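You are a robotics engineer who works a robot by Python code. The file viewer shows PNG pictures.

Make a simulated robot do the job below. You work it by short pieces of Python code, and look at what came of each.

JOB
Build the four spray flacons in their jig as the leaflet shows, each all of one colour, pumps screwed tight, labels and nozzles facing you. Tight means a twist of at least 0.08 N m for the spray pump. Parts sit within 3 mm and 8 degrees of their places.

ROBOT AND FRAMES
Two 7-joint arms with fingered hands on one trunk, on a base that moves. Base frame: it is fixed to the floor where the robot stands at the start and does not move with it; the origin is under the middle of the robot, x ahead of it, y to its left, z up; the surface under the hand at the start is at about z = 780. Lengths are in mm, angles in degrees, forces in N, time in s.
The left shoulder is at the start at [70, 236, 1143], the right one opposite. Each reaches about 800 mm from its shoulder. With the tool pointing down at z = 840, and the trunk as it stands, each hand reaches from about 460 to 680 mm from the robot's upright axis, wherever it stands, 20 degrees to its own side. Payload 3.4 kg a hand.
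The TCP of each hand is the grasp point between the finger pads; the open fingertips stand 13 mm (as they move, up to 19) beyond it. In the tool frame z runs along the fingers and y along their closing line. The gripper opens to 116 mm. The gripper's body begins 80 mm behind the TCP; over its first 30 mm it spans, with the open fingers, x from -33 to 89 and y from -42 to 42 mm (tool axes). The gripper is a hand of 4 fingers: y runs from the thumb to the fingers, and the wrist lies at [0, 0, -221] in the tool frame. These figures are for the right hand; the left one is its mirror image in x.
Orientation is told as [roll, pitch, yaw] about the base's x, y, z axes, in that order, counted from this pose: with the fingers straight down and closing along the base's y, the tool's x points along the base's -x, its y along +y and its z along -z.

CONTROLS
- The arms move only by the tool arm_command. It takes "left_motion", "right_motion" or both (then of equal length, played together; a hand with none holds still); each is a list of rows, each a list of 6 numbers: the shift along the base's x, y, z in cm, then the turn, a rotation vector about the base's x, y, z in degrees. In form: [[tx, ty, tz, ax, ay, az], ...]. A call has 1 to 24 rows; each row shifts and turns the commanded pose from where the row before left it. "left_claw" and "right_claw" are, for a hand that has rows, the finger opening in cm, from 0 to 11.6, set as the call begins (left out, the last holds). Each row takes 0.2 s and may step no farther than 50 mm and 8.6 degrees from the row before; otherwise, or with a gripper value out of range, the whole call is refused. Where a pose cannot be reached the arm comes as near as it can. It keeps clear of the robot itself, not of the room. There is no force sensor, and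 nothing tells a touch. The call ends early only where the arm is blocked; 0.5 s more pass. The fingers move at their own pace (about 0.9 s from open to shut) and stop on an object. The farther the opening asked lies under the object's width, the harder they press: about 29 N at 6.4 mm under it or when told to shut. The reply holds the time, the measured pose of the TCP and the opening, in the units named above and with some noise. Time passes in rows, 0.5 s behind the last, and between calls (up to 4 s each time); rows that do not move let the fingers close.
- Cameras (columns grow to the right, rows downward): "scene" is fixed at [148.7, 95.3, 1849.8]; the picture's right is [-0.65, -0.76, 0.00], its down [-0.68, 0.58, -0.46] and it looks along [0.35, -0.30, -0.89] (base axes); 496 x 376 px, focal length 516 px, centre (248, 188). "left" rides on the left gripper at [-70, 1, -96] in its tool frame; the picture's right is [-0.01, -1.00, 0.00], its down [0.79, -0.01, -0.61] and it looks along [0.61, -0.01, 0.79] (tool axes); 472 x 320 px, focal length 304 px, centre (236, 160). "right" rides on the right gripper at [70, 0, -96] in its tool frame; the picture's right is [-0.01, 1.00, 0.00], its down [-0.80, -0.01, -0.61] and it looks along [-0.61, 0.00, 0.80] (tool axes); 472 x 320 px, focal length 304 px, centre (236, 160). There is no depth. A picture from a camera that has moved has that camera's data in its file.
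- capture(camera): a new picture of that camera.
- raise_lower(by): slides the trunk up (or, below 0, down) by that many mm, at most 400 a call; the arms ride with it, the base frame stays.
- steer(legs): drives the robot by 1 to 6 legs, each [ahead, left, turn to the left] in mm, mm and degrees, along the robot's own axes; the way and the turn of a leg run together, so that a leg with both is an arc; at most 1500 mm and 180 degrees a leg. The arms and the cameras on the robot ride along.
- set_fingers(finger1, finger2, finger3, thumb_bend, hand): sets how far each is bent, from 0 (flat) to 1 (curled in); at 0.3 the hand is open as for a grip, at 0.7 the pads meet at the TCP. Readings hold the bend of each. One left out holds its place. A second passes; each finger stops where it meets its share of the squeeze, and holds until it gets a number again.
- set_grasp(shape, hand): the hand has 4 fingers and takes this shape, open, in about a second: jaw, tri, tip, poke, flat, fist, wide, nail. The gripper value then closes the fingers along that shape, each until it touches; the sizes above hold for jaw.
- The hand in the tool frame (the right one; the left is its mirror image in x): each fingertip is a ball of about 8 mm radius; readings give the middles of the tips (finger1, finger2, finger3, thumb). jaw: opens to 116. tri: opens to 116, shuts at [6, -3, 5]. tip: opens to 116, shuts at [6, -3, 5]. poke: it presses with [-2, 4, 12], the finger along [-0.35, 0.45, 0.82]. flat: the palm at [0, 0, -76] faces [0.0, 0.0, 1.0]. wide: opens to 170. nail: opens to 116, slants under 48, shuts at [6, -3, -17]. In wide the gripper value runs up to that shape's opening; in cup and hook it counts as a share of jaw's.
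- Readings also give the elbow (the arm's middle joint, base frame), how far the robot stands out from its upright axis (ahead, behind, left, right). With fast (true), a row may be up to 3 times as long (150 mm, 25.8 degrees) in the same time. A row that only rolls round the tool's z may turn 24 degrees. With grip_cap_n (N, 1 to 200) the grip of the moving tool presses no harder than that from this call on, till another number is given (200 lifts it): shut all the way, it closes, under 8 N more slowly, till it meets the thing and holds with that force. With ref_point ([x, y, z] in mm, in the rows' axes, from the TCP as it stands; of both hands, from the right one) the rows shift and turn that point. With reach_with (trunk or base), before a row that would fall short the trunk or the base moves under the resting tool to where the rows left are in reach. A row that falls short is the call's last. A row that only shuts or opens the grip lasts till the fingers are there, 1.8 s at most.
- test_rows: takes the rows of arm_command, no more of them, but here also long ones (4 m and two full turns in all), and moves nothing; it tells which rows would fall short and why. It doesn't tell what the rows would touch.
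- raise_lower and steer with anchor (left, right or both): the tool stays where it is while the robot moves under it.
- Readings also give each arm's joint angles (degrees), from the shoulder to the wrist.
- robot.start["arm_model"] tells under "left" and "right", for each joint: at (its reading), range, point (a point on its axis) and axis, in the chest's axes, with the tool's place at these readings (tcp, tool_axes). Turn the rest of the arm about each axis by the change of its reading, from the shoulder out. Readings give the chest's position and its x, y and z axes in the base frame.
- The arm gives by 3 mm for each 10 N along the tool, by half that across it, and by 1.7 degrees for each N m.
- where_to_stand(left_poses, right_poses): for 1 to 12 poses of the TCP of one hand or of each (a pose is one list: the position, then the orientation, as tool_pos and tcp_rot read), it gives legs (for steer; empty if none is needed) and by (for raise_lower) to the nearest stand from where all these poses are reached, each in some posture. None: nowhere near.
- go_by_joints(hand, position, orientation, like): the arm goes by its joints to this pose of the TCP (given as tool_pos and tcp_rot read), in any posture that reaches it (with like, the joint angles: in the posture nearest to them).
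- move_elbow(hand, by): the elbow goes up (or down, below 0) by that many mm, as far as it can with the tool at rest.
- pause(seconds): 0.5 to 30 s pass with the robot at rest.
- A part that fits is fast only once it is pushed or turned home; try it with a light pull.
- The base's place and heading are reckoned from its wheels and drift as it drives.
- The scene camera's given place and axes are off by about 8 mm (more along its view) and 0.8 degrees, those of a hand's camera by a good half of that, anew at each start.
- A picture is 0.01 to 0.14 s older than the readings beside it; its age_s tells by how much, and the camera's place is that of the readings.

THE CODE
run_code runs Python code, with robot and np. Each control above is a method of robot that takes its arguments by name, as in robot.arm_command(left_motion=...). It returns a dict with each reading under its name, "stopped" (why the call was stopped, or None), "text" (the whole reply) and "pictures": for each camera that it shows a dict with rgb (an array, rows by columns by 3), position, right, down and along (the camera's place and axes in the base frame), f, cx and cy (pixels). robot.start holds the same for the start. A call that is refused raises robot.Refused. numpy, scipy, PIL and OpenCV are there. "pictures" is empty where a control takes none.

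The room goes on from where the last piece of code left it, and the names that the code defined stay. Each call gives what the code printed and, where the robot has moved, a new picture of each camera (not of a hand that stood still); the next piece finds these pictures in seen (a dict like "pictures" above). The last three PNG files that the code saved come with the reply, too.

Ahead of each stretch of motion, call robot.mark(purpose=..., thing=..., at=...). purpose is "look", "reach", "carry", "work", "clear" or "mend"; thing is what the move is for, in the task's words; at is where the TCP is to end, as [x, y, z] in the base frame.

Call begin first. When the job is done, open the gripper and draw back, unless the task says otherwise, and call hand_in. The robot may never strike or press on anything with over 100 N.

Request:
begin()

```text
The code runs in /workdir/runs/start0.
clock: 0.0
left_tool_pos: [409.0, -49.3, 1021.4]
left_tcp_rot: [0.1, -0.1, 0.0]
left_width: 115.6
left_shape: jaw
left_bend: [0.3, 0.3, 0.3, 0.3]
left_fingertips: [[-19.3, 65.6, 5.2], [19.6, 65.5, 4.2], [18.3, -66.4, 5.3], [-19.1, -66.1, 4.5]]
left_joint angles: [90.8, 6.0, -73.3, 89.3, -89.4, 106.8, -6.5]
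left_elbow: [346.5, 238.1, 1156.4]
right_tool_pos: [317.0, -443.8, 1101.2]
right_tcp_rot: [0.0, 0.1, 0.0]
right_width: 115.8
right_shape: jaw
right_bend: [0.3, 0.3, 0.3, 0.3]
right_fingertips: [[19.2, 66.5, 5.3], [-19.1, 66.0, 4.8], [-19.5, -66.4, 4.6], [18.7, -65.8, 5.4]]
right_joint angles: [31.1, 127.0, -18.6, 113.0, -54.5, 92.7, 97.8]
right_elbow: [10.6, -460.0, 1291.4]
trunk travel left (down, up): [-650.0, 290.0]
robot x, y, heading: [0.1, 1.9, -0.0]
stands out: [504.0, 263.0, 299.0, 530.0]
chest position: [2.7, -1.5, 1144.0]
chest axes: [[1.0, 0.0, -0.002], [0.0, 1.0, 0.0016], [0.002, -0.0016, 1.0]]
at 0 s; pictures: scene, right, left
```

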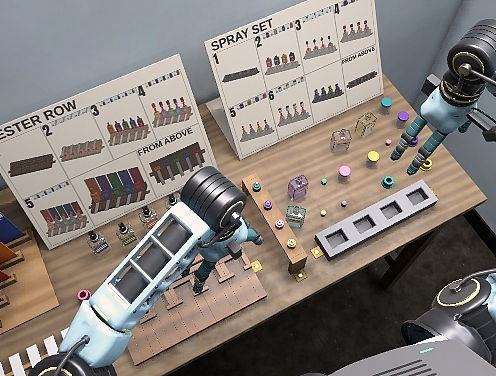

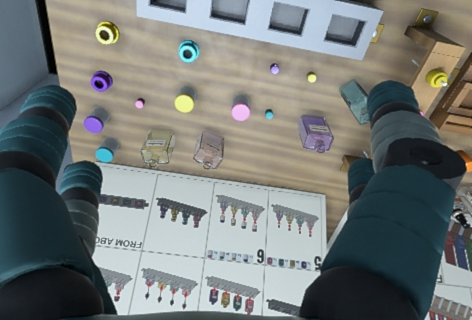

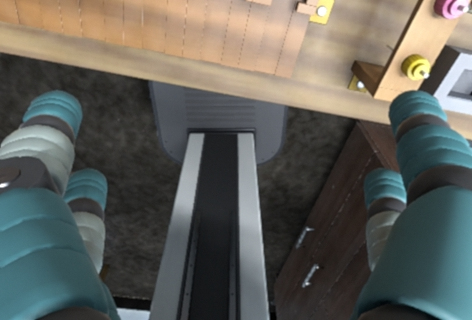

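```python
import numpy as np, cv2
from PIL import Image
print(robot.start.keys())
P=robot.start['pictures']
for k in P:
    print(k,{a:(b if a!='rgb' else b.shape) for a,b in P[k].items()})
def big(p,box=None,s=4,name='a.png'):
    im=p['rgb'] if isinstance(p,dict) else p
    if box: im=im[box[1]:box[3],box[0]:box[2]]
    im=cv2.resize(np.ascontiguousarray(im),None,fx=s,fy=s,interpolation=cv2.INTER_CUBIC)
    Image.fromarray(im).save(name)
big(P['scene'],(195,0,400,165),6,'a.png')
big(P['scene'],(230,80,460,290),5,'b.png')
big(P['right'],None,3,'c.png')
print(robot.start['arm_model'])
print(robot.start['text'])
```

```text
dict_keys(['stopped', 'text', 'clock', 'left_tool_pos', 'left_tcp_rot', 'left_width', 'left_shape', 'left_bend', 'left_fingertips', 'left_joint angles', 'left_elbow', 'right_tool_pos', 'right_tcp_rot', 'right_width', 'right_shape', 'right_bend', 'right_fingertips', 'right_joint angles', 'right_elbow', 'trunk travel left (down, up)', 'robot x, y, heading', 'stands out', 'chest position', 'chest axes', 'pictures', 'arm_model'])
scene {'position': array([ 148.7,   95.3, 1849.8]), 'right': array([-0.6475, -0.7621,  0.    ]), 'down': array([-0.677 ,  0.5752, -0.4591]), 'along': array([ 0.3499, -0.2973, -0.8884]), 'f': 516.5, 'cx': 248.0, 'cy': 188.0, 'age_s': 0.046, 'rgb': (376, 496, 3)}
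right {'position': array([ 246.2, -441.8, 1196.9]), 'right': array([0.0104, 1.    , 0.0023]), 'down': array([ 0.7951, -0.0097,  0.6064]), 'along': array([ 0.6064, -0.0044, -0.7952]), 'f': 304.5, 'cx': 236.0, 'cy': 160.0, 'age_s': 0.031, 'rgb': (320, 472, 3)}
left {'position': array([ 477.3,  -49.3, 1117.7]), 'right': array([ 0.0094, -1.    , -0.0019]), 'down': array([-0.7939, -0.0086,  0.6079]), 'along': array([-0.6079, -0.0042, -0.794 ]), 'f': 304.5, 'cx': 236.0, 'cy': 160.0, 'age_s': 0.021, 'rgb': (320, 472, 3)}
{'left': {'at': [90.83, 6.03, -73.27, 89.28, -89.43, 106.78, -6.52], 'range': [[-66.0, 170.0], [-23.0, 147.0], [-147.0, 147.0], [2.0, 144.0], [-164.0, 164.0], [-115.0, 115.0], [-172.0, 172.0]], 'point': [[67.7, 171.1, -0.1], [67.7, 238.0, -0.2], [149.3, 246.6, 1.2], [342.4, 239.4, 12.6], [381.4, 150.5, 41.3], [403.8, -45.7, 101.4], [403.9, -45.8, 46.4]], 'axis': [[0.0, -1.0, 0.0016], [-0.0165, 0.0016, 0.9999], [-0.9943, -0.1051, -0.0162], [0.046, -0.2878, -0.9566], [-0.1083, 0.9505, -0.2912], [0.9935, 0.1142, 0.003], [-0.0033, 0.0023, 1.0]], 'slides': [False, False, False, False, False, False, False], 'tcp': [404.5, -46.2, -120.1], 'tool_axes': [[-1.0, -0.0006, -0.0033], [-0.0006, 1.0, -0.0023], [0.0033, -0.0023, -1.0]]}, 'right': {'at': [31.13, 127.05, -18.6, 113.04, -54.49, 92.7, 97.77], 'range': [[-66.0, 170.0], [-23.0, 147.0], [-147.0, 147.0], [2.0, 144.0], [-164.0, 164.0], [-115.0, 115.0], [-172.0, 172.0]], 'point': [[67.7, -167.3, 0.5], [67.7, -234.2, 0.6], [42.1, -299.6, 43.0], [9.3, -457.8, 149.7], [107.7, -467.8, 171.3], [311.9, -439.8, 181.6], [312.1, -439.9, 126.6]], 'axis': [[0.0, -1.0, 0.0016], [-0.855, -0.0008, -0.5186], [-0.3125, -0.7973, 0.5164], [-0.1196, 0.5723, 0.8113], [0.9895, 0.1357, 0.0502], [-0.1357, 0.9907, -0.0029], [0.0033, -0.0025, -1.0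]], 'slides': [False, False, False, False, False, False, False], 'tcp': [312.6, -440.3, -39.8], 'tool_axes': [[-1.0, -0.0005, -0.0033], [-0.0005, 1.0, -0.0025], [0.0033, -0.0025, -1.0]]}}
clock: 0.0
left_tool_pos: [409.0, -49.3, 1021.4]
left_tcp_rot: [0.1, -0.1, 0.0]
left_width: 115.6
left_shape: jaw
left_bend: [0.3, 0.3, 0.3, 0.3]
left_fingertips: [[-19.3, 65.6, 5.2], [19.6, 65.5, 4.2], [18.3, -66.4, 5.3], [-19.1, -66.1, 4.5]]
left_joint angles: [90.8, 6.0, -73.3, 89.3, -89.4, 106.8, -6.5]
left_elbow: [346.5, 238.1, 1156.4]
right_tool_pos: [317.0, -443.8, 1101.2]
right_tcp_rot: [0.0, 0.1, 0.0]
right_width: 115.8
right_shape: jaw
right_bend: [0.3, 0.3, 0.3, 0.3]
right_fingertips: [[19.2, 66.5, 5.3], [-19.1, 66.0, 4.8], [-19.5, -66.4, 4.6], [18.7, -65.8, 5.4]]
right_joint angles: [31.1, 127.0, -18.6, 113.0, -54.5, 92.7, 97.8]
right_elbow: [10.6, -460.0, 1291.4]
trunk travel left (down, up): [-650.0, 290.0]
robot x, y, heading: [0.1, 1.9, -0.0]
stands out: [504.0, 263.0, 299.0, 530.0]
chest position: [2.7, -1.5, 1144.0]
chest axes: [[1.0, 0.0, -0.002], [0.0, 1.0, 0.0016], [0.002, -0.0016, 1.0]]
at 0 s; pictures: a.png, b.png, c.png
```

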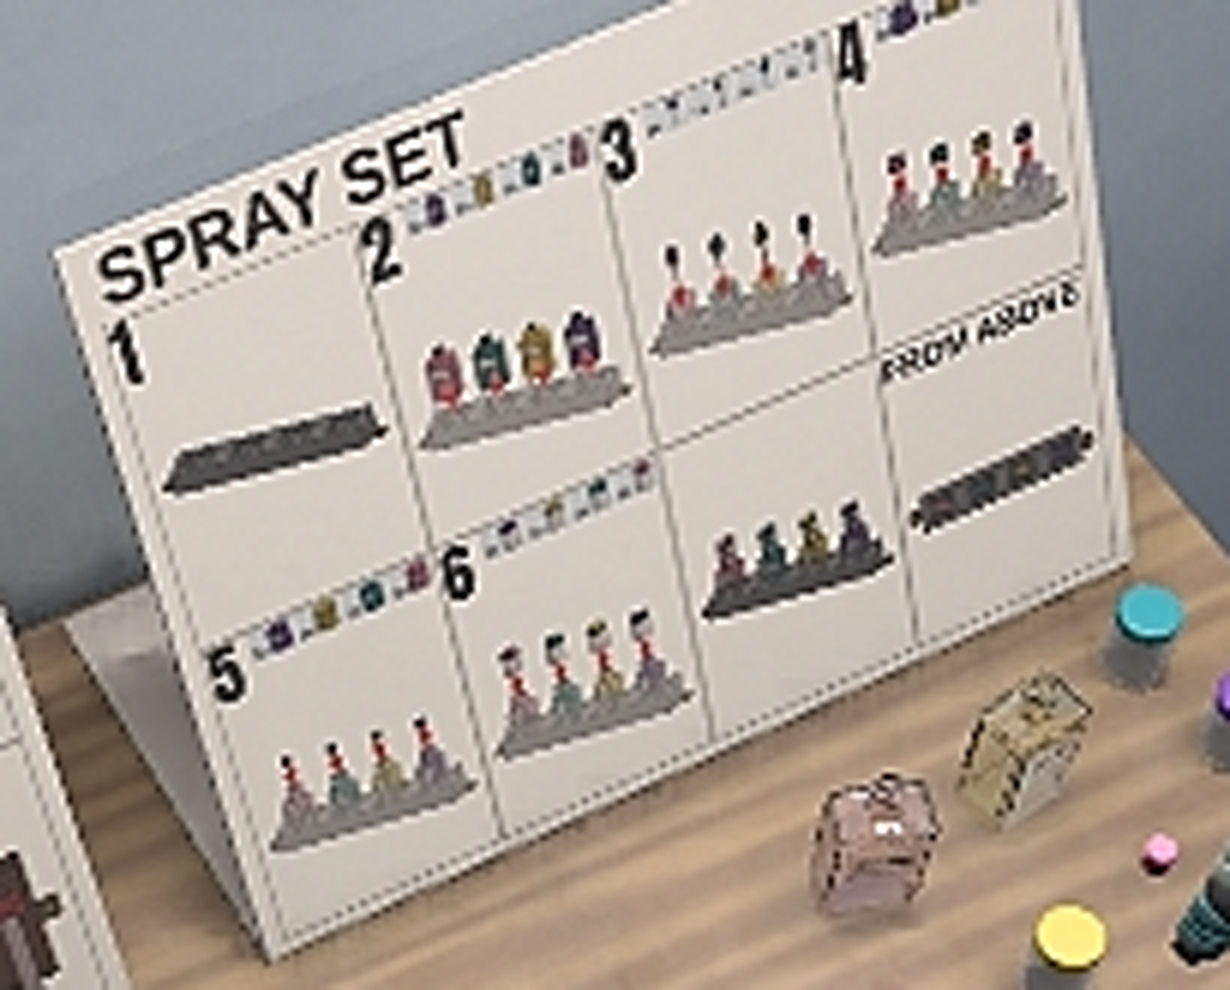

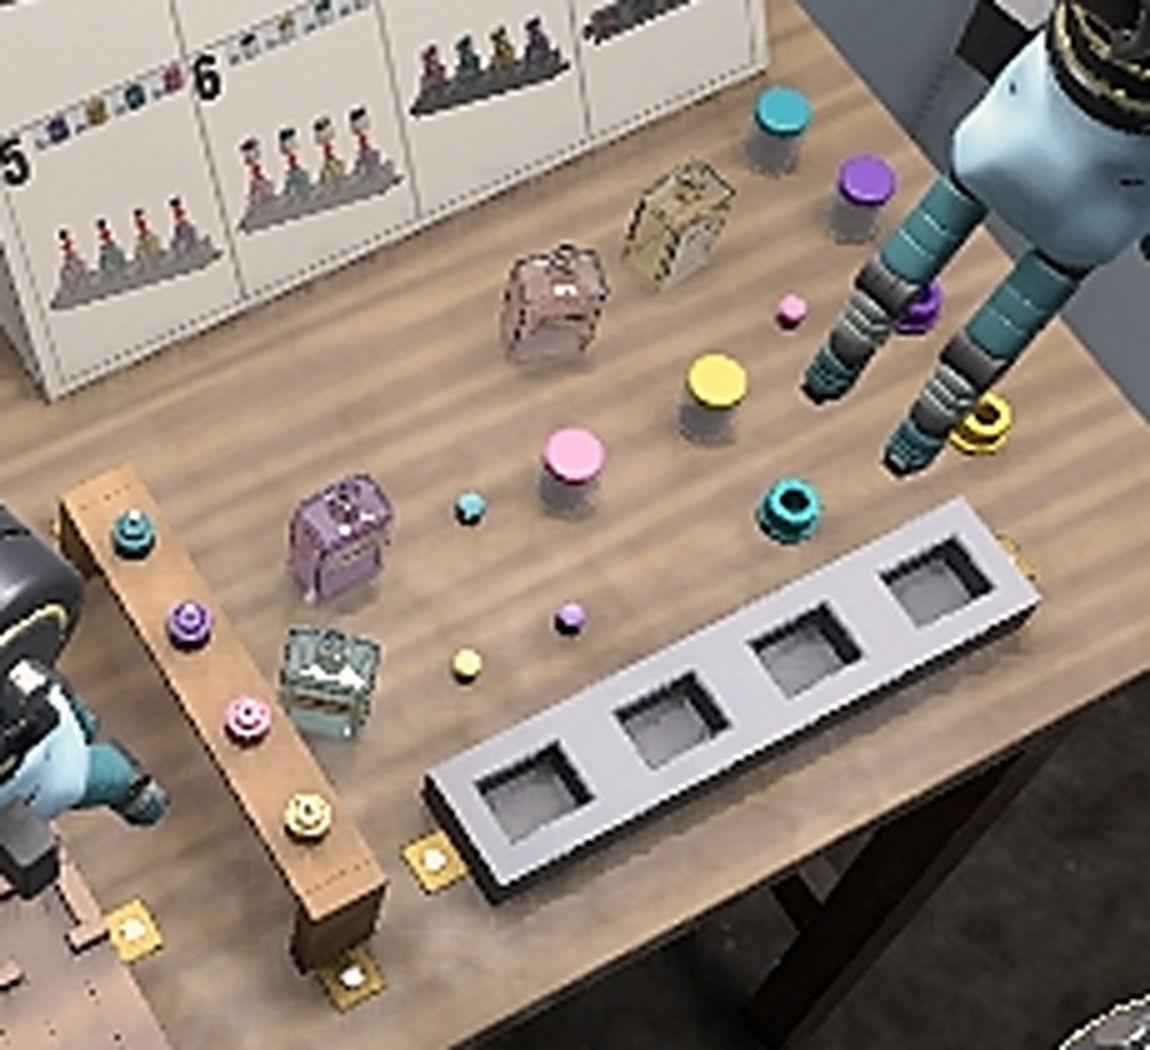

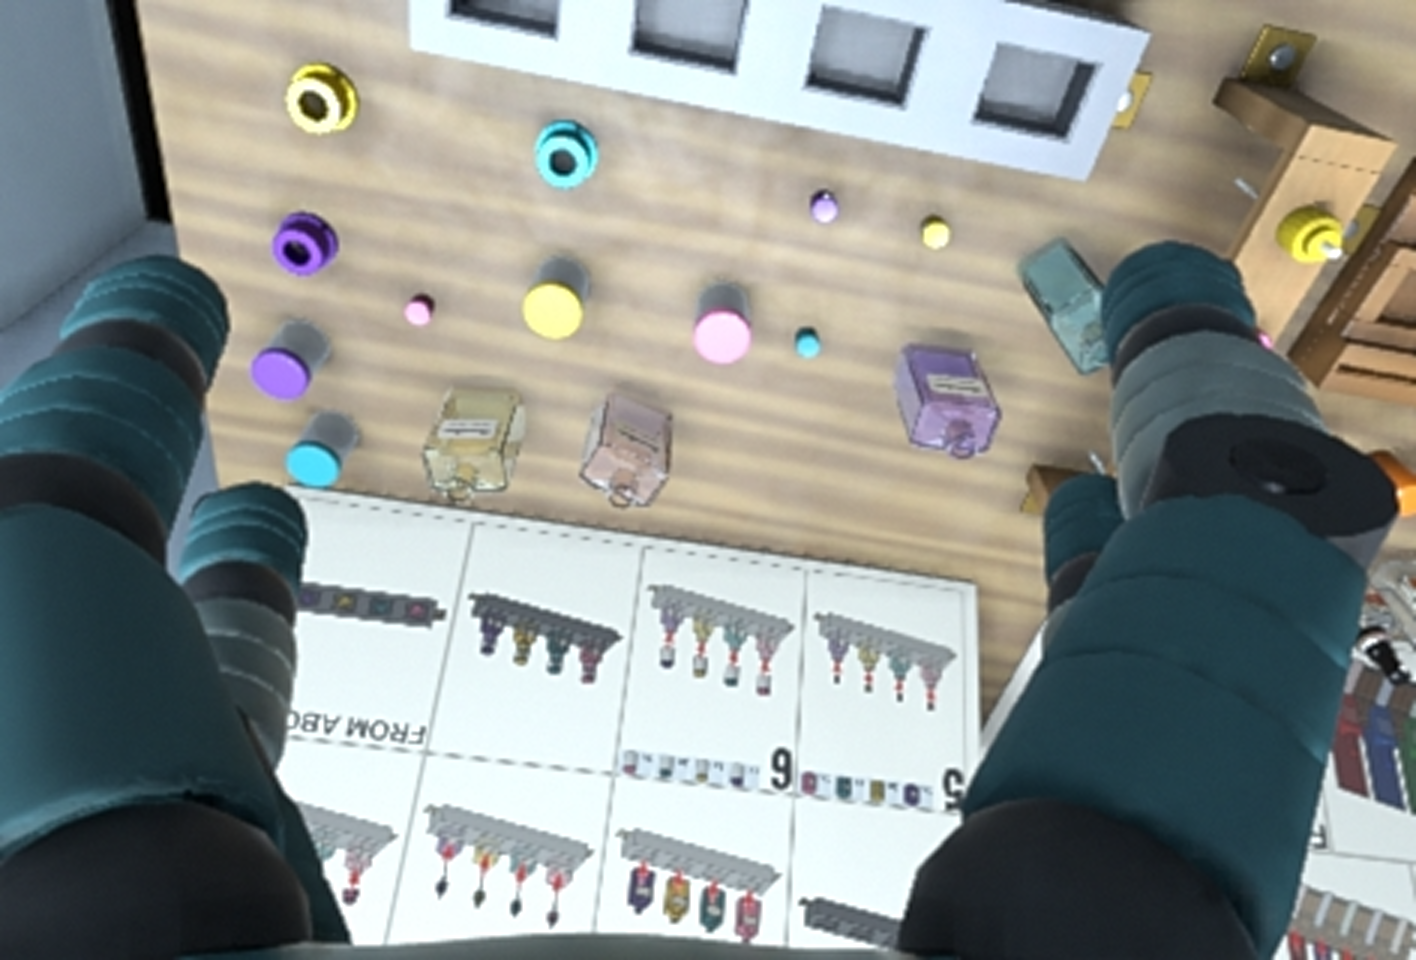

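```python
def cap(cam,n=6):
    ps=[robot.capture(camera=cam)['pictures'][cam] for i in range(n)]
    p=dict(ps[-1])
    p['rgbf']=np.mean([q['rgb'].astype(np.float32) for q in ps],0)
    p['rgb']=np.clip(p['rgbf']+.5,0,255).astype(np.uint8)
    for k in ['position','right','down','along']:
        p[k]=np.mean([q[k] for q in ps],0)
    return p
r=robot.capture(camera='scene'); print(r.keys(), r.get('clock'))
S0=cap('scene',12); R0=cap('right',12); L0=cap('left',12)
r=robot.capture(camera='scene'); print(r.get('clock'))
big(S0,None,3,'a.png')
big(R0['rgb'][::-1,::-1],(140,0,410,160),5,'b.png')
big(L0,None,3,'c.png')
```

```text
dict_keys(['stopped', 'text', 'taken', 'pictures']) None
None
at 0 s; pictures: a.png, b.png, c.png
```

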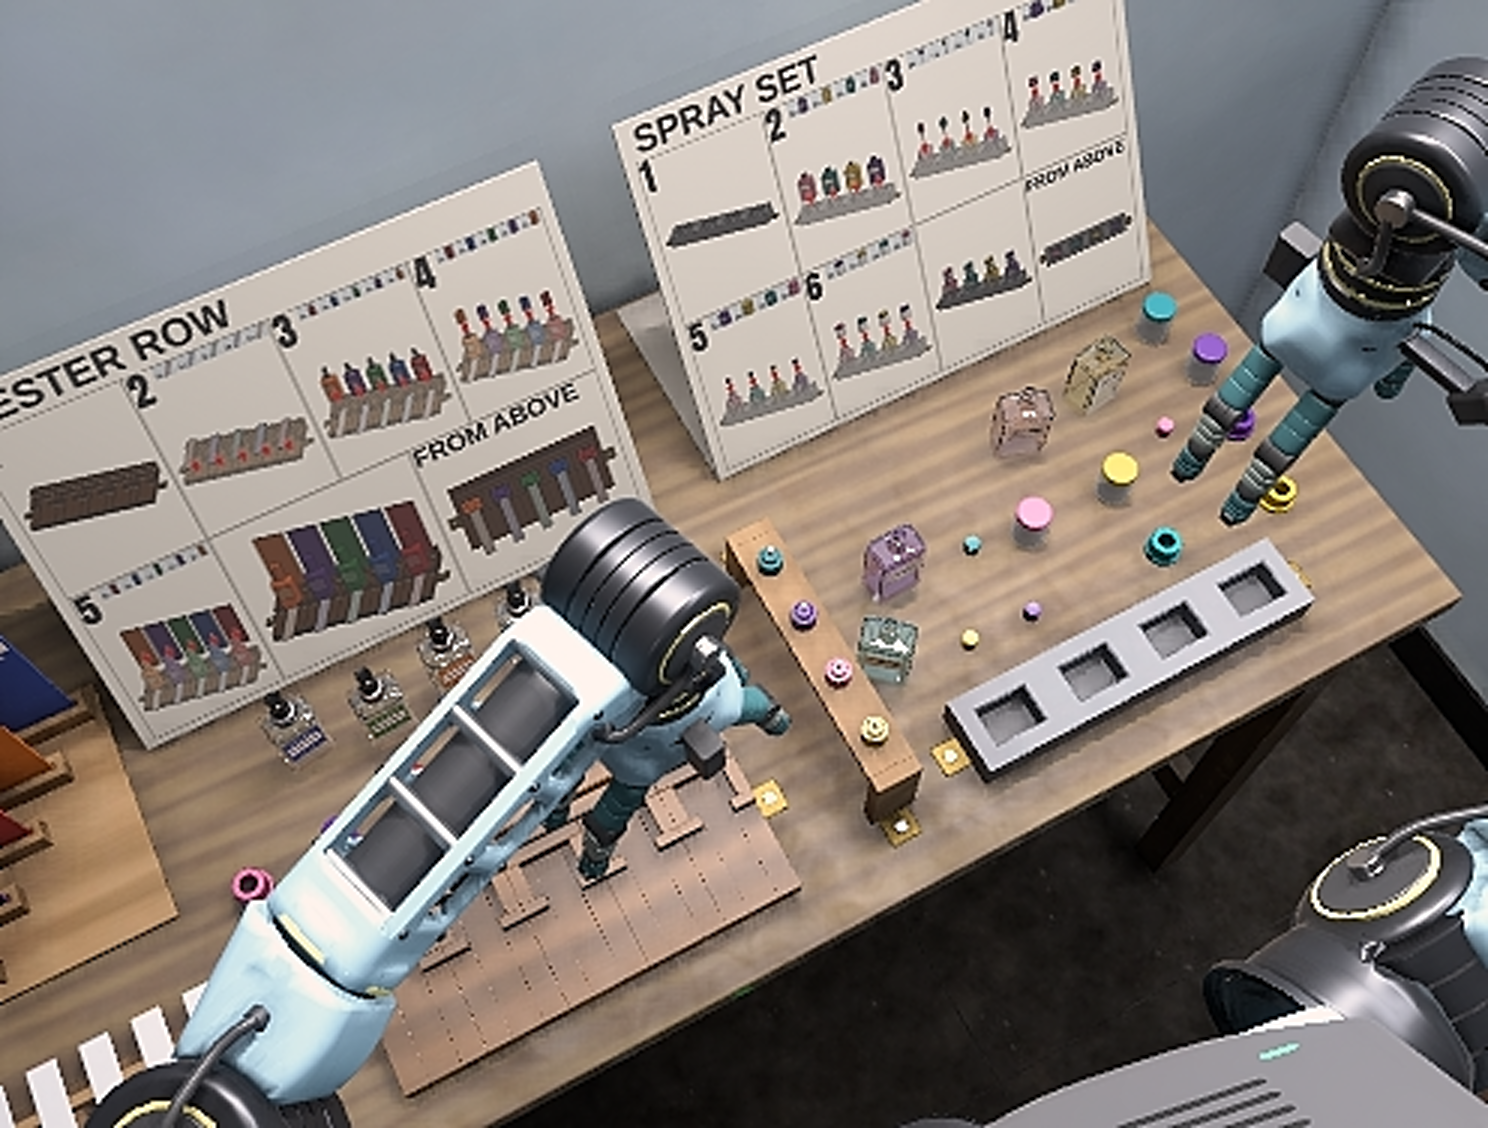

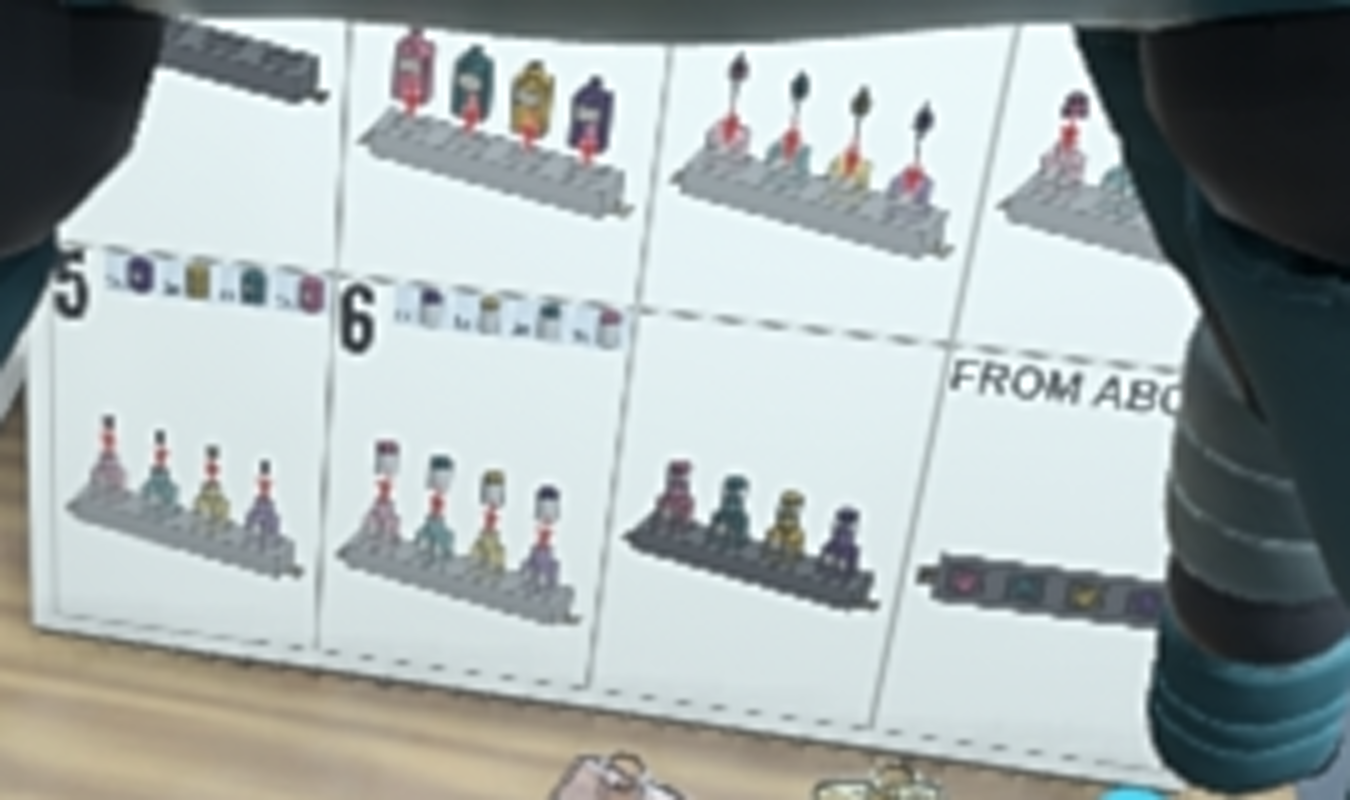

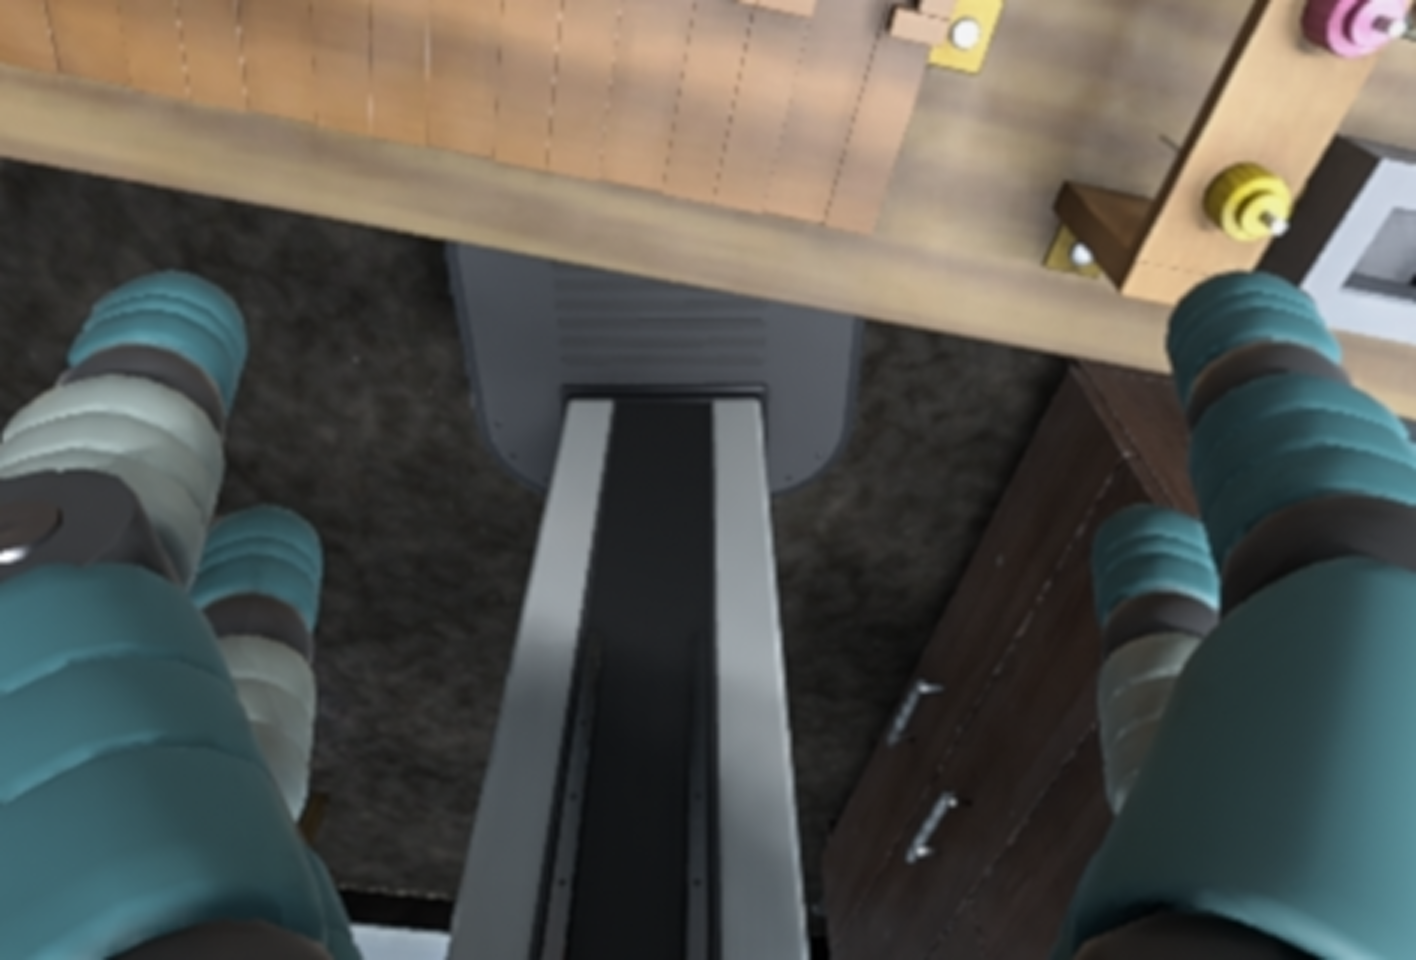

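```python
def ray(p,u,v):
    d=p['along']+p['right']*(u-p['cx'])/p['f']+p['down']*(v-p['cy'])/p['f']
    return d/np.linalg.norm(d)
def onz(p,u,v,z):
    d=ray(p,u,v); return p['position']+d*(z-p['position'][2])/d[2]
def proj(p,X):
    d=np.asarray(X,float)-p['position']
    w=d@p['along']
    return np.stack([p['cx']+p['f']*(d@p['right'])/w,p['cy']+p['f']*(d@p['down'])/w],-1)
def tri(obs):
    A=np.zeros((3,3));b=np.zeros(3)
    for p,u,v in obs:
        d=ray(p,u,v);M=np.eye(3)-np.outer(d,d);A+=M;b+=M@p['position']
    X=np.linalg.solve(A,b)
    return X,[np.round(proj(p,X)-[u,v],1) for p,u,v in obs]
np.set_printoptions(precision=1,suppress=True,linewidth=160)
def sb(x,y): return (230+(x+.5)/5-.5,80+(y+.5)/5-.5)
def r3(x,y): return ((x+.5)/3-.5,(y+.5)/3-.5)
pts={'cap_pink':((574,455),(722,337)),'cap_yel':((717,380),(553,311)),'cap_pur':((866,179),(281,374)),'cap_teal':((782,109),(313,466)),
'noz_pink':((792,308),(418,312)),'noz_teal':((470,505),(807,345)),'noz_pur':((570,615),(824,209)),'noz_yel':((467,662),(936,235)),
'col_teal':((792,499),(564,162)),'col_yel':((986,411),(315,106)),
'jigBL':((426,776),(1087,180)),'jigBR':((962,497),(411,48)),'jigFL':((502,886),(1149,33)),
'pump_yel':((310,808),(1333,251)),'screw':((433,860),(1124,100)),'screw2':((352,977),(1283,57)),'leafL':((52,400),(977,584)),
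'botpur':((350,495),(963,445)),'botpink':((565,256),(621,494)),'botyel':((700,172),(458,490))}
for k,(a,b) in pts.items():
    print(k,*tri([(S0,*sb(*a)),(R0,*r3(*b))]))
print('pink collar',onz(S0,84,294,795))
for u,v in [(1460/3,597/3),(1150/3,222/3),(480/3,1120/3)]: print(onz(S0,u,v,780))
```

```text
cap_pink [ 440.9 -437.2  836.7] [array([0., 0.]), array([-0. ,  0.1])]
cap_yel [ 423.4 -509.2  845.6] [array([0.1, 0.3]), array([-0.2,  0.5])]
cap_pur [ 448.2 -630.3  858. ] [array([-0.5,  1.8]), array([-2.4,  2.3])]
cap_teal [ 503.8 -635.4  849.7] [array([-0.7,  2. ]), array([-2.7,  2.3])]
noz_pink [ 430.9 -571.9  831.7] [array([0. , 0.6]), array([-0.5,  0.9])]
noz_teal [ 460.6 -396.3  809.8] [array([0.1, 0.2]), array([-0.1,  0.3])]
noz_pur [ 392.9 -392.2  809.2] [array([-0.1, -0.3]), array([ 0.2, -0.6])]
noz_yel [ 406.2 -341.5  807.8] [array([-0.1, -0.2]), array([ 0.1, -0.3])]
col_teal [ 364.6 -499.8  829.6] [array([-0.2, -0.4]), array([ 0.2, -0.7])]
col_yel [ 333.  -579.6  861.8] [array([-0.3, -0.6]), array([ 0.2, -1.5])]
jigBL [ 376.8 -285.5  820.5] [array([-0.3, -0.6]), array([ 0.4, -1.2])]
jigBR [ 314.8 -544.9  852.1] [array([-0.9, -1.3]), array([-0. , -3.6])]
jigFL [ 320.8 -275.4  820. ] [array([-0.6, -0.7]), array([ 0.4, -1.8])]
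pump_yel [ 382.  -216.9  884.4] [array([-0.1, -0.3]), array([ 0.3, -0.6])]
screw [ 351.4 -268.9  798.2] [array([-0.3, -0.5]), array([ 0.3, -1. ])]
screw2 [ 336.1 -207.3  795.7] [array([-0.3, -0.4]), array([ 0.3, -1. ])]
leafL [ 627.1 -287.   804.6] [array([0.1, 1.1]), array([-0.7,  1.3])]
botpur [ 479.4 -332.1  868.5] [array([0.1, 0.5]), array([-0.3,  0.8])]
botpink [ 503.  -485.3  873.6] [array([-0.1,  1.4]), array([-1.3,  2. ])]
botyel [ 490.5 -555.1  886.4] [array([-0.4,  1.9]), array([-2.2,  2.5])]
pink collar [595.9 162.6 795. ]
[ 191.9 -663.7  780. ]
[ 596.8 -752.8  780. ]
[369.4 134.9 780. ]
at 0 s; pictures: none, as the robot has not moved
```

```python
def topview(p,z,x0,x1,y0,y1,s=2,grid=50,name=None):
    xs=np.arange(x1,x0,-1/s); ys=np.arange(y1,y0,-1/s)
    Y,X=np.meshgrid(ys,xs)
    uv=proj(p,np.stack([X,Y,np.full_like(X,z)],-1)).astype(np.float32)
    im=cv2.remap(p['rgb'],uv[...,0],uv[...,1],cv2.INTER_CUBIC)
    if grid:
        for x in np.arange(np.ceil(x0/grid)*grid,x1,grid):
            r=int(round((x1-x)*s)); 
            if r<im.shape[0]: im[r,::4]=(255,0,0); cv2.putText(im,str(int(x)),(2,r-2),0,.45,(255,0,0),1)
        for y in np.arange(np.ceil(y0/grid)*grid,y1,grid):
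            c=int(round((y1-y)*s)); 
            if c<im.shape[1]: im[::4,c]=(255,0,0); cv2.putText(im,str(int(y)),(c+2,12),0,.45,(255,0,0),1)
    if name: Image.fromarray(im).save(name)
    return im
topview(S0,780,180,720,-780,-150,2,name='a.png');
topview(R0,780,180,720,-780,-150,2,name='b.png');
topview(S0,780,250,800,-250,350,2,name='c.png');
```

```text
at 0 s; pictures: a.png, b.png, c.png
```

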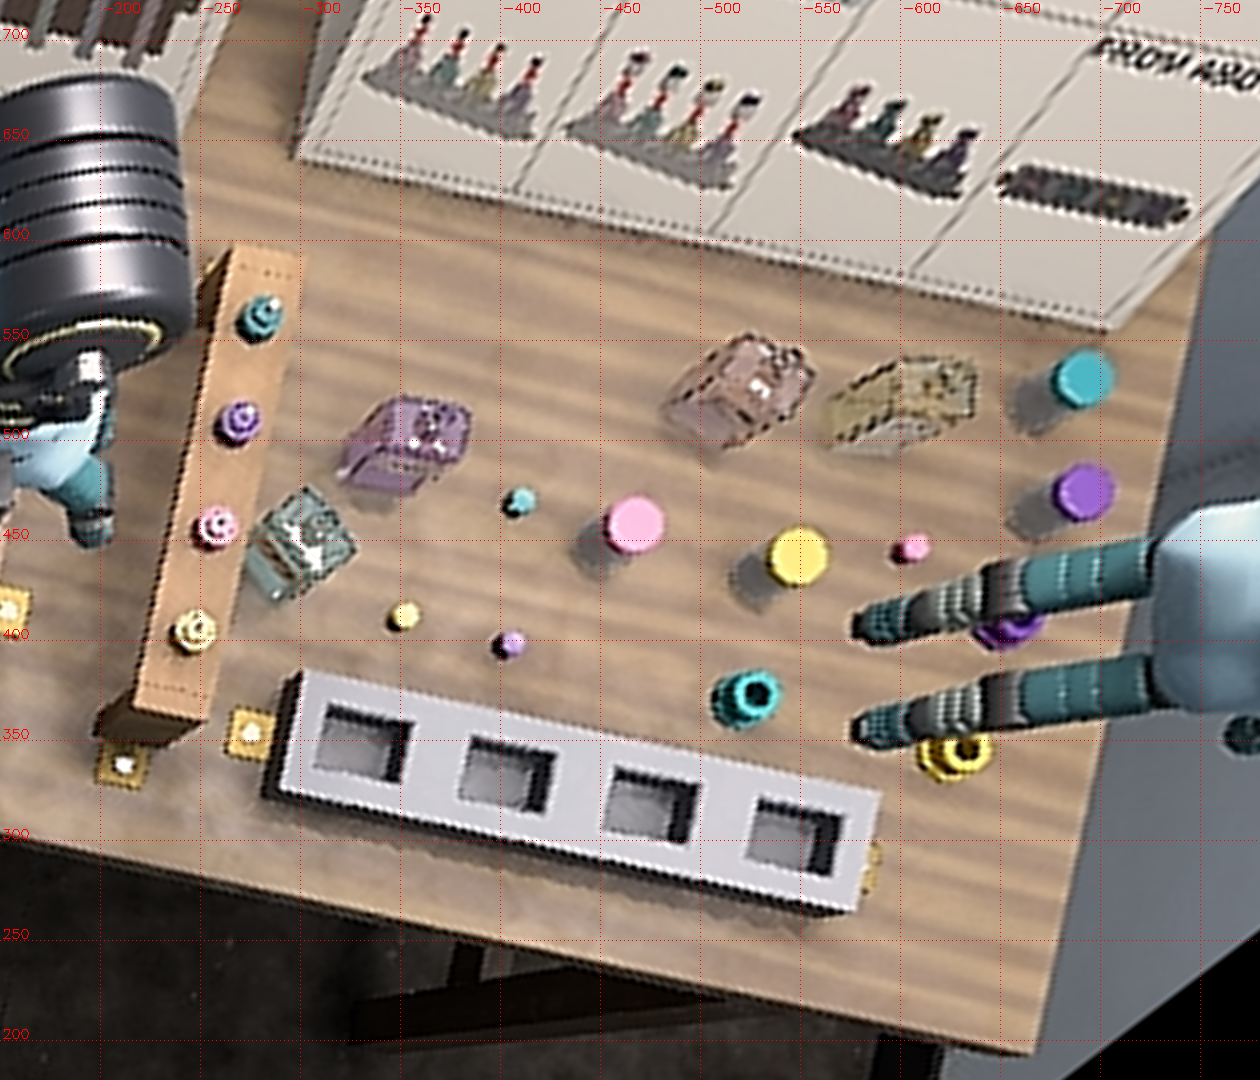

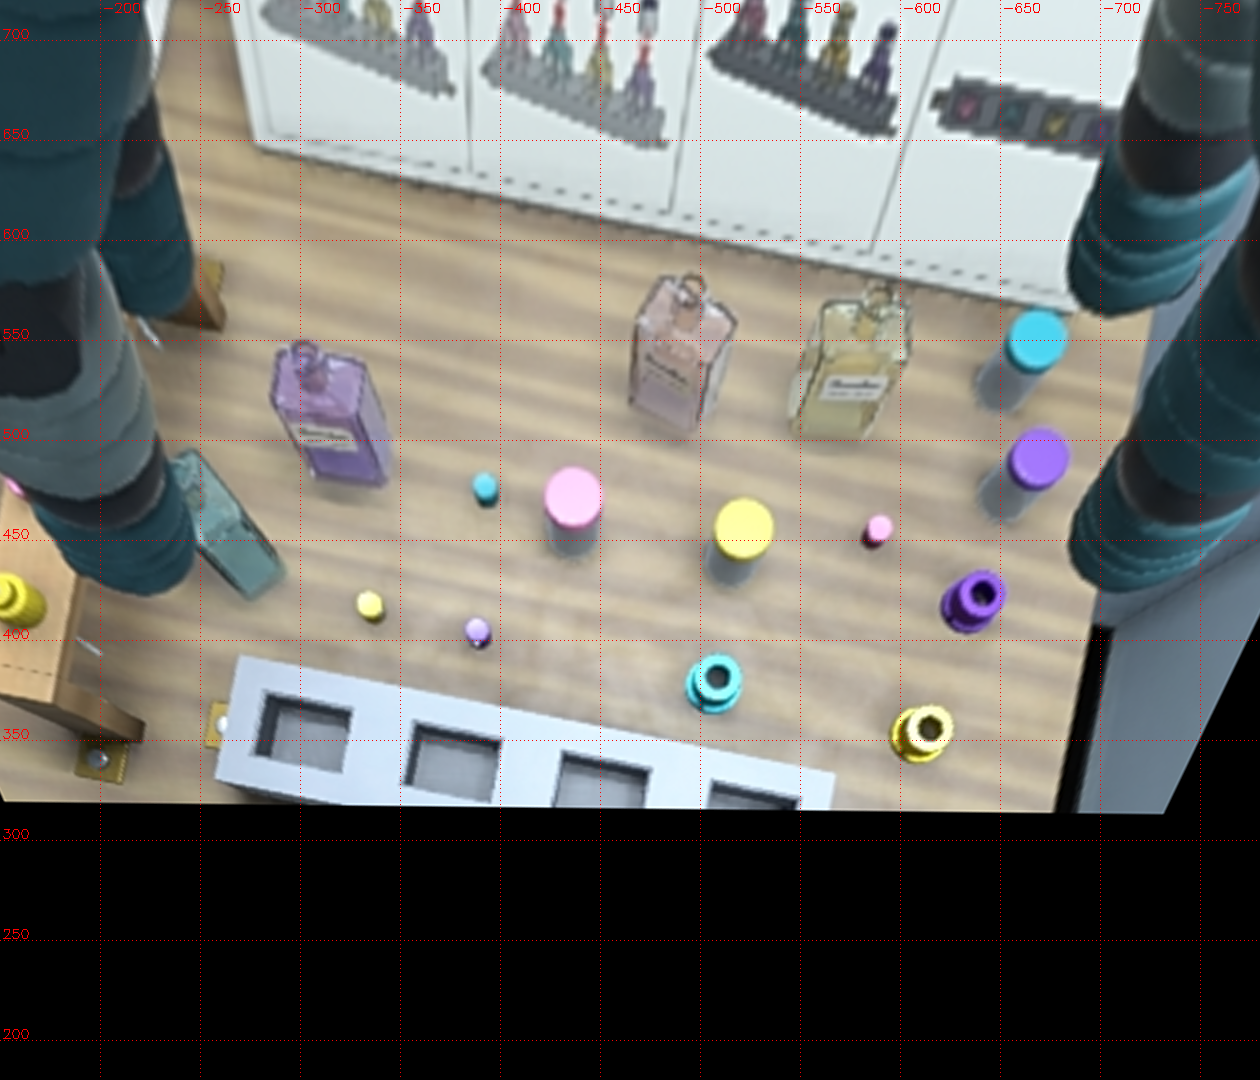

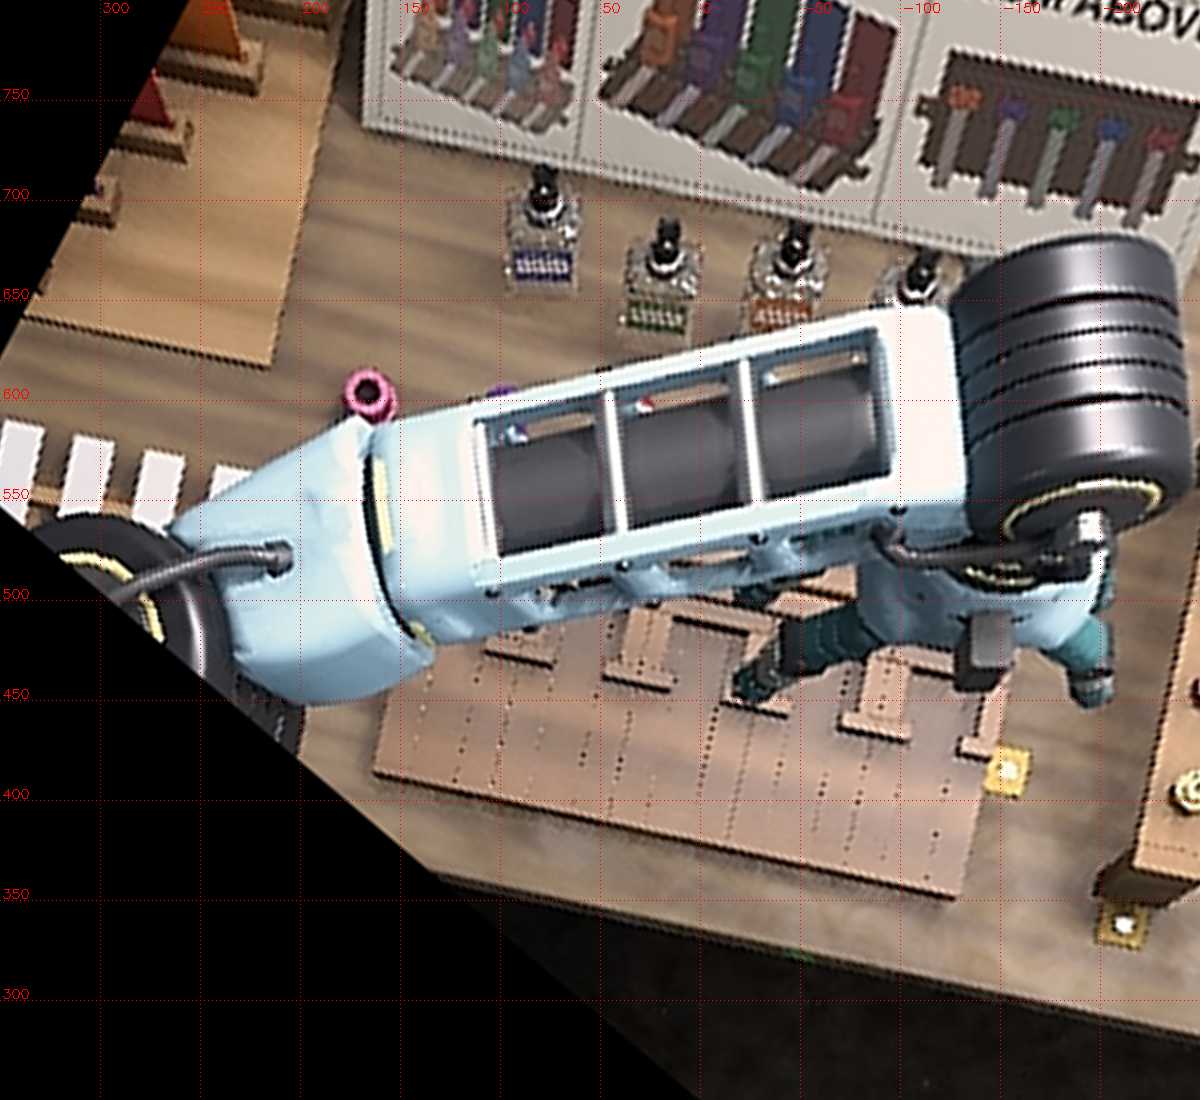

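```python
for n,(u,v) in dict(cab1=(826,870),cab2=(835,960),base1=(445,240),base2=(862,320),base3=(500,470),base4=(830,480),wall=(400,900)).items():
    print(n,onz(L0,u/3,v/3,0),onz(L0,u/3,v/3,200))
for z in (500,600,700,800): print('cabtop',z,onz(L0,1075/3,365/3,z),onz(L0,1200/3,520/3,z))
for n,(u,v) in dict(w1=(1395,645),w2=(1488,750),leg=(1150,870)).items():
    print(n,onz(S0,u/3,v/3,0))
print(onz(R0,150/3,215/3,0),onz(R0,110/3,0,0))
right=[[350,-303,850,0,0,-10],[312,-520,850,0,0,-10],[530,-650,810,0,0,-10],[545,-245,950,0,0,-10],[350,-303,960,0,0,-10],[312,-520,960,0,0,-10],[410,-335,790,0,0,-10],[350,-605,795,0,0,-10]]
left=[[596,175,795,0,0,0],[350,-303,900,0,0,0]]
print(robot.where_to_stand(right_poses=right)['text'])
print(robot.where_to_stand(left_poses=left,right_poses=right)['text'])
big(S0,(300,190,496,376),5,'a.png')
```

```text
cab1 [-1499.3  -335.8     0. ] [-1145.6  -284.5   200. ]
cab2 [-1932.4  -397.1     0. ] [-1501.2  -334.8   200. ]
base1 [  5.9 286.    0. ] [ 90.2 226.  200. ]
base2 [-102.5 -261.8    0. ] [   1.3 -223.8  200. ]
base3 [-362.6  263.     0. ] [-212.3  207.1  200. ]
base4 [-376.4 -243.1    0. ] [-223.6 -208.5  200. ]
wall [-1645.8   666.3     0. ] [-1265.9   538.3   200. ]
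cabtop 500 [ 119.9 -336.3  500. ] [ -35.2 -485.9  500. ]
cabtop 600 [ 177.7 -289.9  600. ] [  47.7 -415.2  600. ]
cabtop 700 [ 235.6 -243.4  700. ] [ 130.7 -344.6  700. ]
cabtop 800 [ 293.5 -196.9  800. ] [ 213.7 -273.9  800. ]
w1 [  234.8 -1095.6     0. ]
w2 [   65.8 -1069.6     0. ]
leg [ 236.6 -629.1   -0. ]
[  700.8 -1195.5     0. ] [  441.3 -1143.5     0. ]
legs: [[75.0, -75.0, 0.0]]
by: -200.0
legs: [[150.0, -150.0, 0.0], [0.0, 0.0, -15.0]]
by: 200.0
at 0 s; pictures: scene, a.png
```

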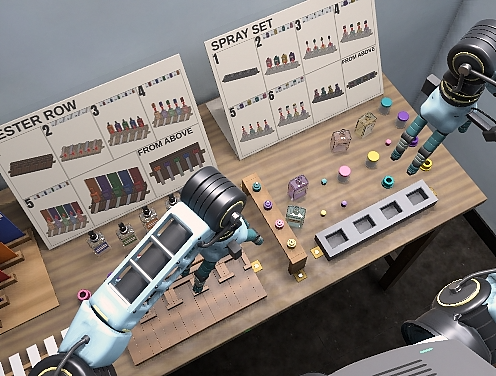

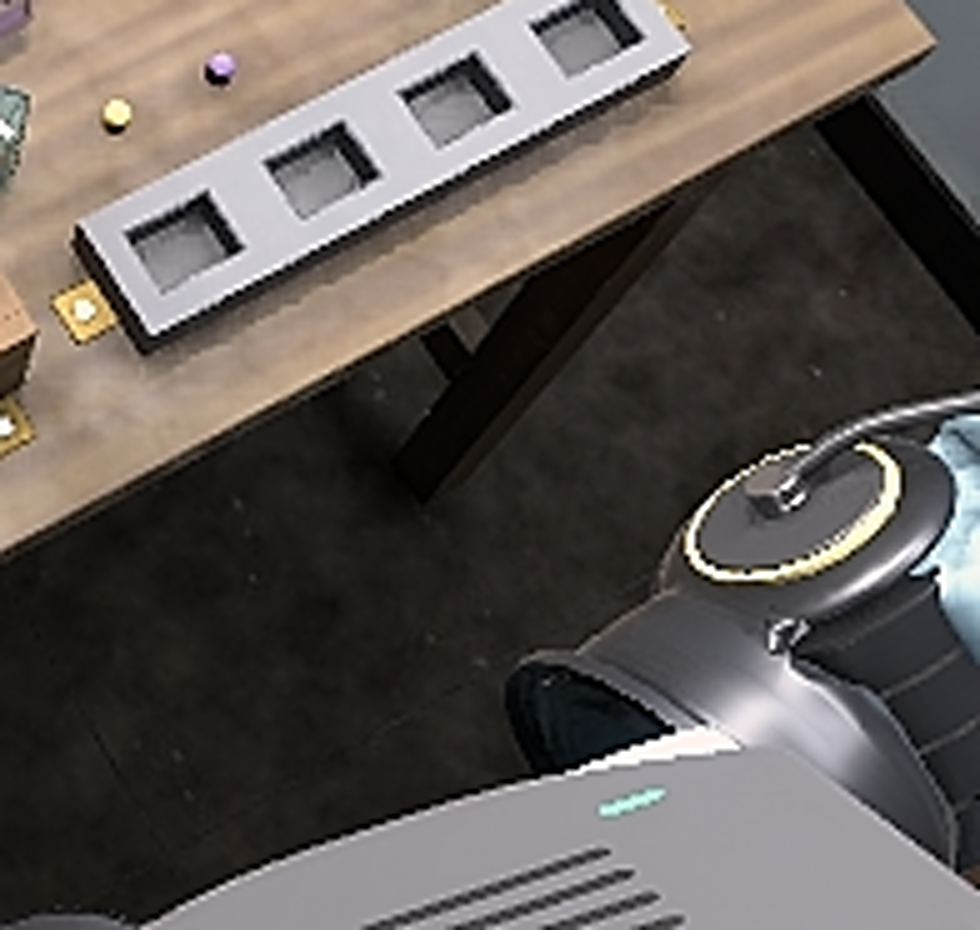

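```python
from scipy.spatial.transform import Rotation as Rot
from scipy.optimize import least_squares
print(onz(L0,1075/3,365/3,0))
AM=robot.start['arm_model']
R0T=np.diag([-1.,1,-1])
def rpy2R(o): return Rot.from_euler('xyz',o,degrees=True).as_matrix()@R0T
def R2rpy(R): return Rot.from_matrix(R@R0T.T).as_euler('xyz',degrees=True)
def fk(h,q):
    m=AM[h]; R=np.eye(3); t=np.zeros(3); pts=[]
    for i in range(7):
        a=np.array(m['axis'][i]);a=a/np.linalg.norm(a); p=np.array(m['point'][i])
        pts.append(R@p+t)
        Ri=Rot.from_rotvec(a*np.radians(q[i]-m['at'][i])).as_matrix()
        t=R@(p-Ri@p)+t; R=R@Ri
    return R@np.array(m['tcp'])+t, R@np.array(m['tool_axes']).T, pts
def ik(h,pos,R,q0,margin=0,w=0.0):
    lo,hi=np.array(AM[h]['range']).T
    lo=lo+margin;hi=hi-margin; lo[6]=-400;hi[6]=400
    def f(q):
        p,Rq,_=fk(h,q)
        return np.r_[p-pos,Rot.from_matrix(Rq@R.T).as_rotvec()*300,1e-3*(q-q0)]
    s=least_squares(f,np.clip(q0,lo+.1,hi-.1),bounds=(lo,hi),max_nfev=60)
    return s.x,np.linalg.norm(s.fun[:6])
RP=dict(P1=[349,-308,845],P4=[311,-516,845],P1h=[349,-308,950],P4h=[311,-516,950],capT=[524,-648,810],pumpT=[533,-238,960],pumpY=[385,-212,960],nozY=[413,-338,788],colY=[352,-606,792],botY=[520,-565,835])
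LP=dict(col=[596,175,792],P1=[349,-308,870],P1h=[349,-308,910])
def evalstand(x,y,th,dz):
    Rb=Rot.from_euler('z',th,degrees=True).as_matrix(); c=np.array([x+2.7,y-1.5,1144+dz]); out=[]
    for h,PP in (('right',RP),('left',LP)):
        for k,p in PP.items():
            q,e=ik(h,Rb.T@(np.array(p)-c),Rb.T@rpy2R([0,0,-10]),np.array(AM[h]['at']),margin=8)
            out.append(f"{h[0]}{k}:{e:.0f}" if e>1 else '')
    return ' '.join(o for o in out if o)
for st in [(0,-150,0,0),(0,-150,-10,0),(20,-170,-5,0),(30,-150,-5,-50),(30,-150,-5,50),(40,-160,-5,0),(0,-170,0,-50)]:
    print(st,evalstand(*st))
```

```text
[-169.5 -568.7    0. ]
(0, -150, 0, 0) rP1:5 rpumpT:88 rpumpY:46 rnozY:38
(0, -150, -10, 0) rP1:53 rP1h:19 rpumpT:152 rpumpY:98 rnozY:90 rbotY:60
(20, -170, -5, 0) rP1:37 rP1h:2 rP4h:5 rpumpT:122 rpumpY:81 rnozY:67 rbotY:19
(30, -150, -5, -50) rP4:5 rpumpT:99 rpumpY:57 rnozY:25
(30, -150, -5, 50) rP1:47 rP4h:5 rpumpT:115 rpumpY:75 rnozY:83
(40, -160, -5, 0) rP1:26 rP4:8 rP4h:16 rpumpT:106 rpumpY:68 rnozY:54 rbotY:4
(0, -170, 0, -50) rP4:4 rpumpT:95 rpumpY:55 rnozY:22
at 0 s; pictures: none, as the robot has not moved
```

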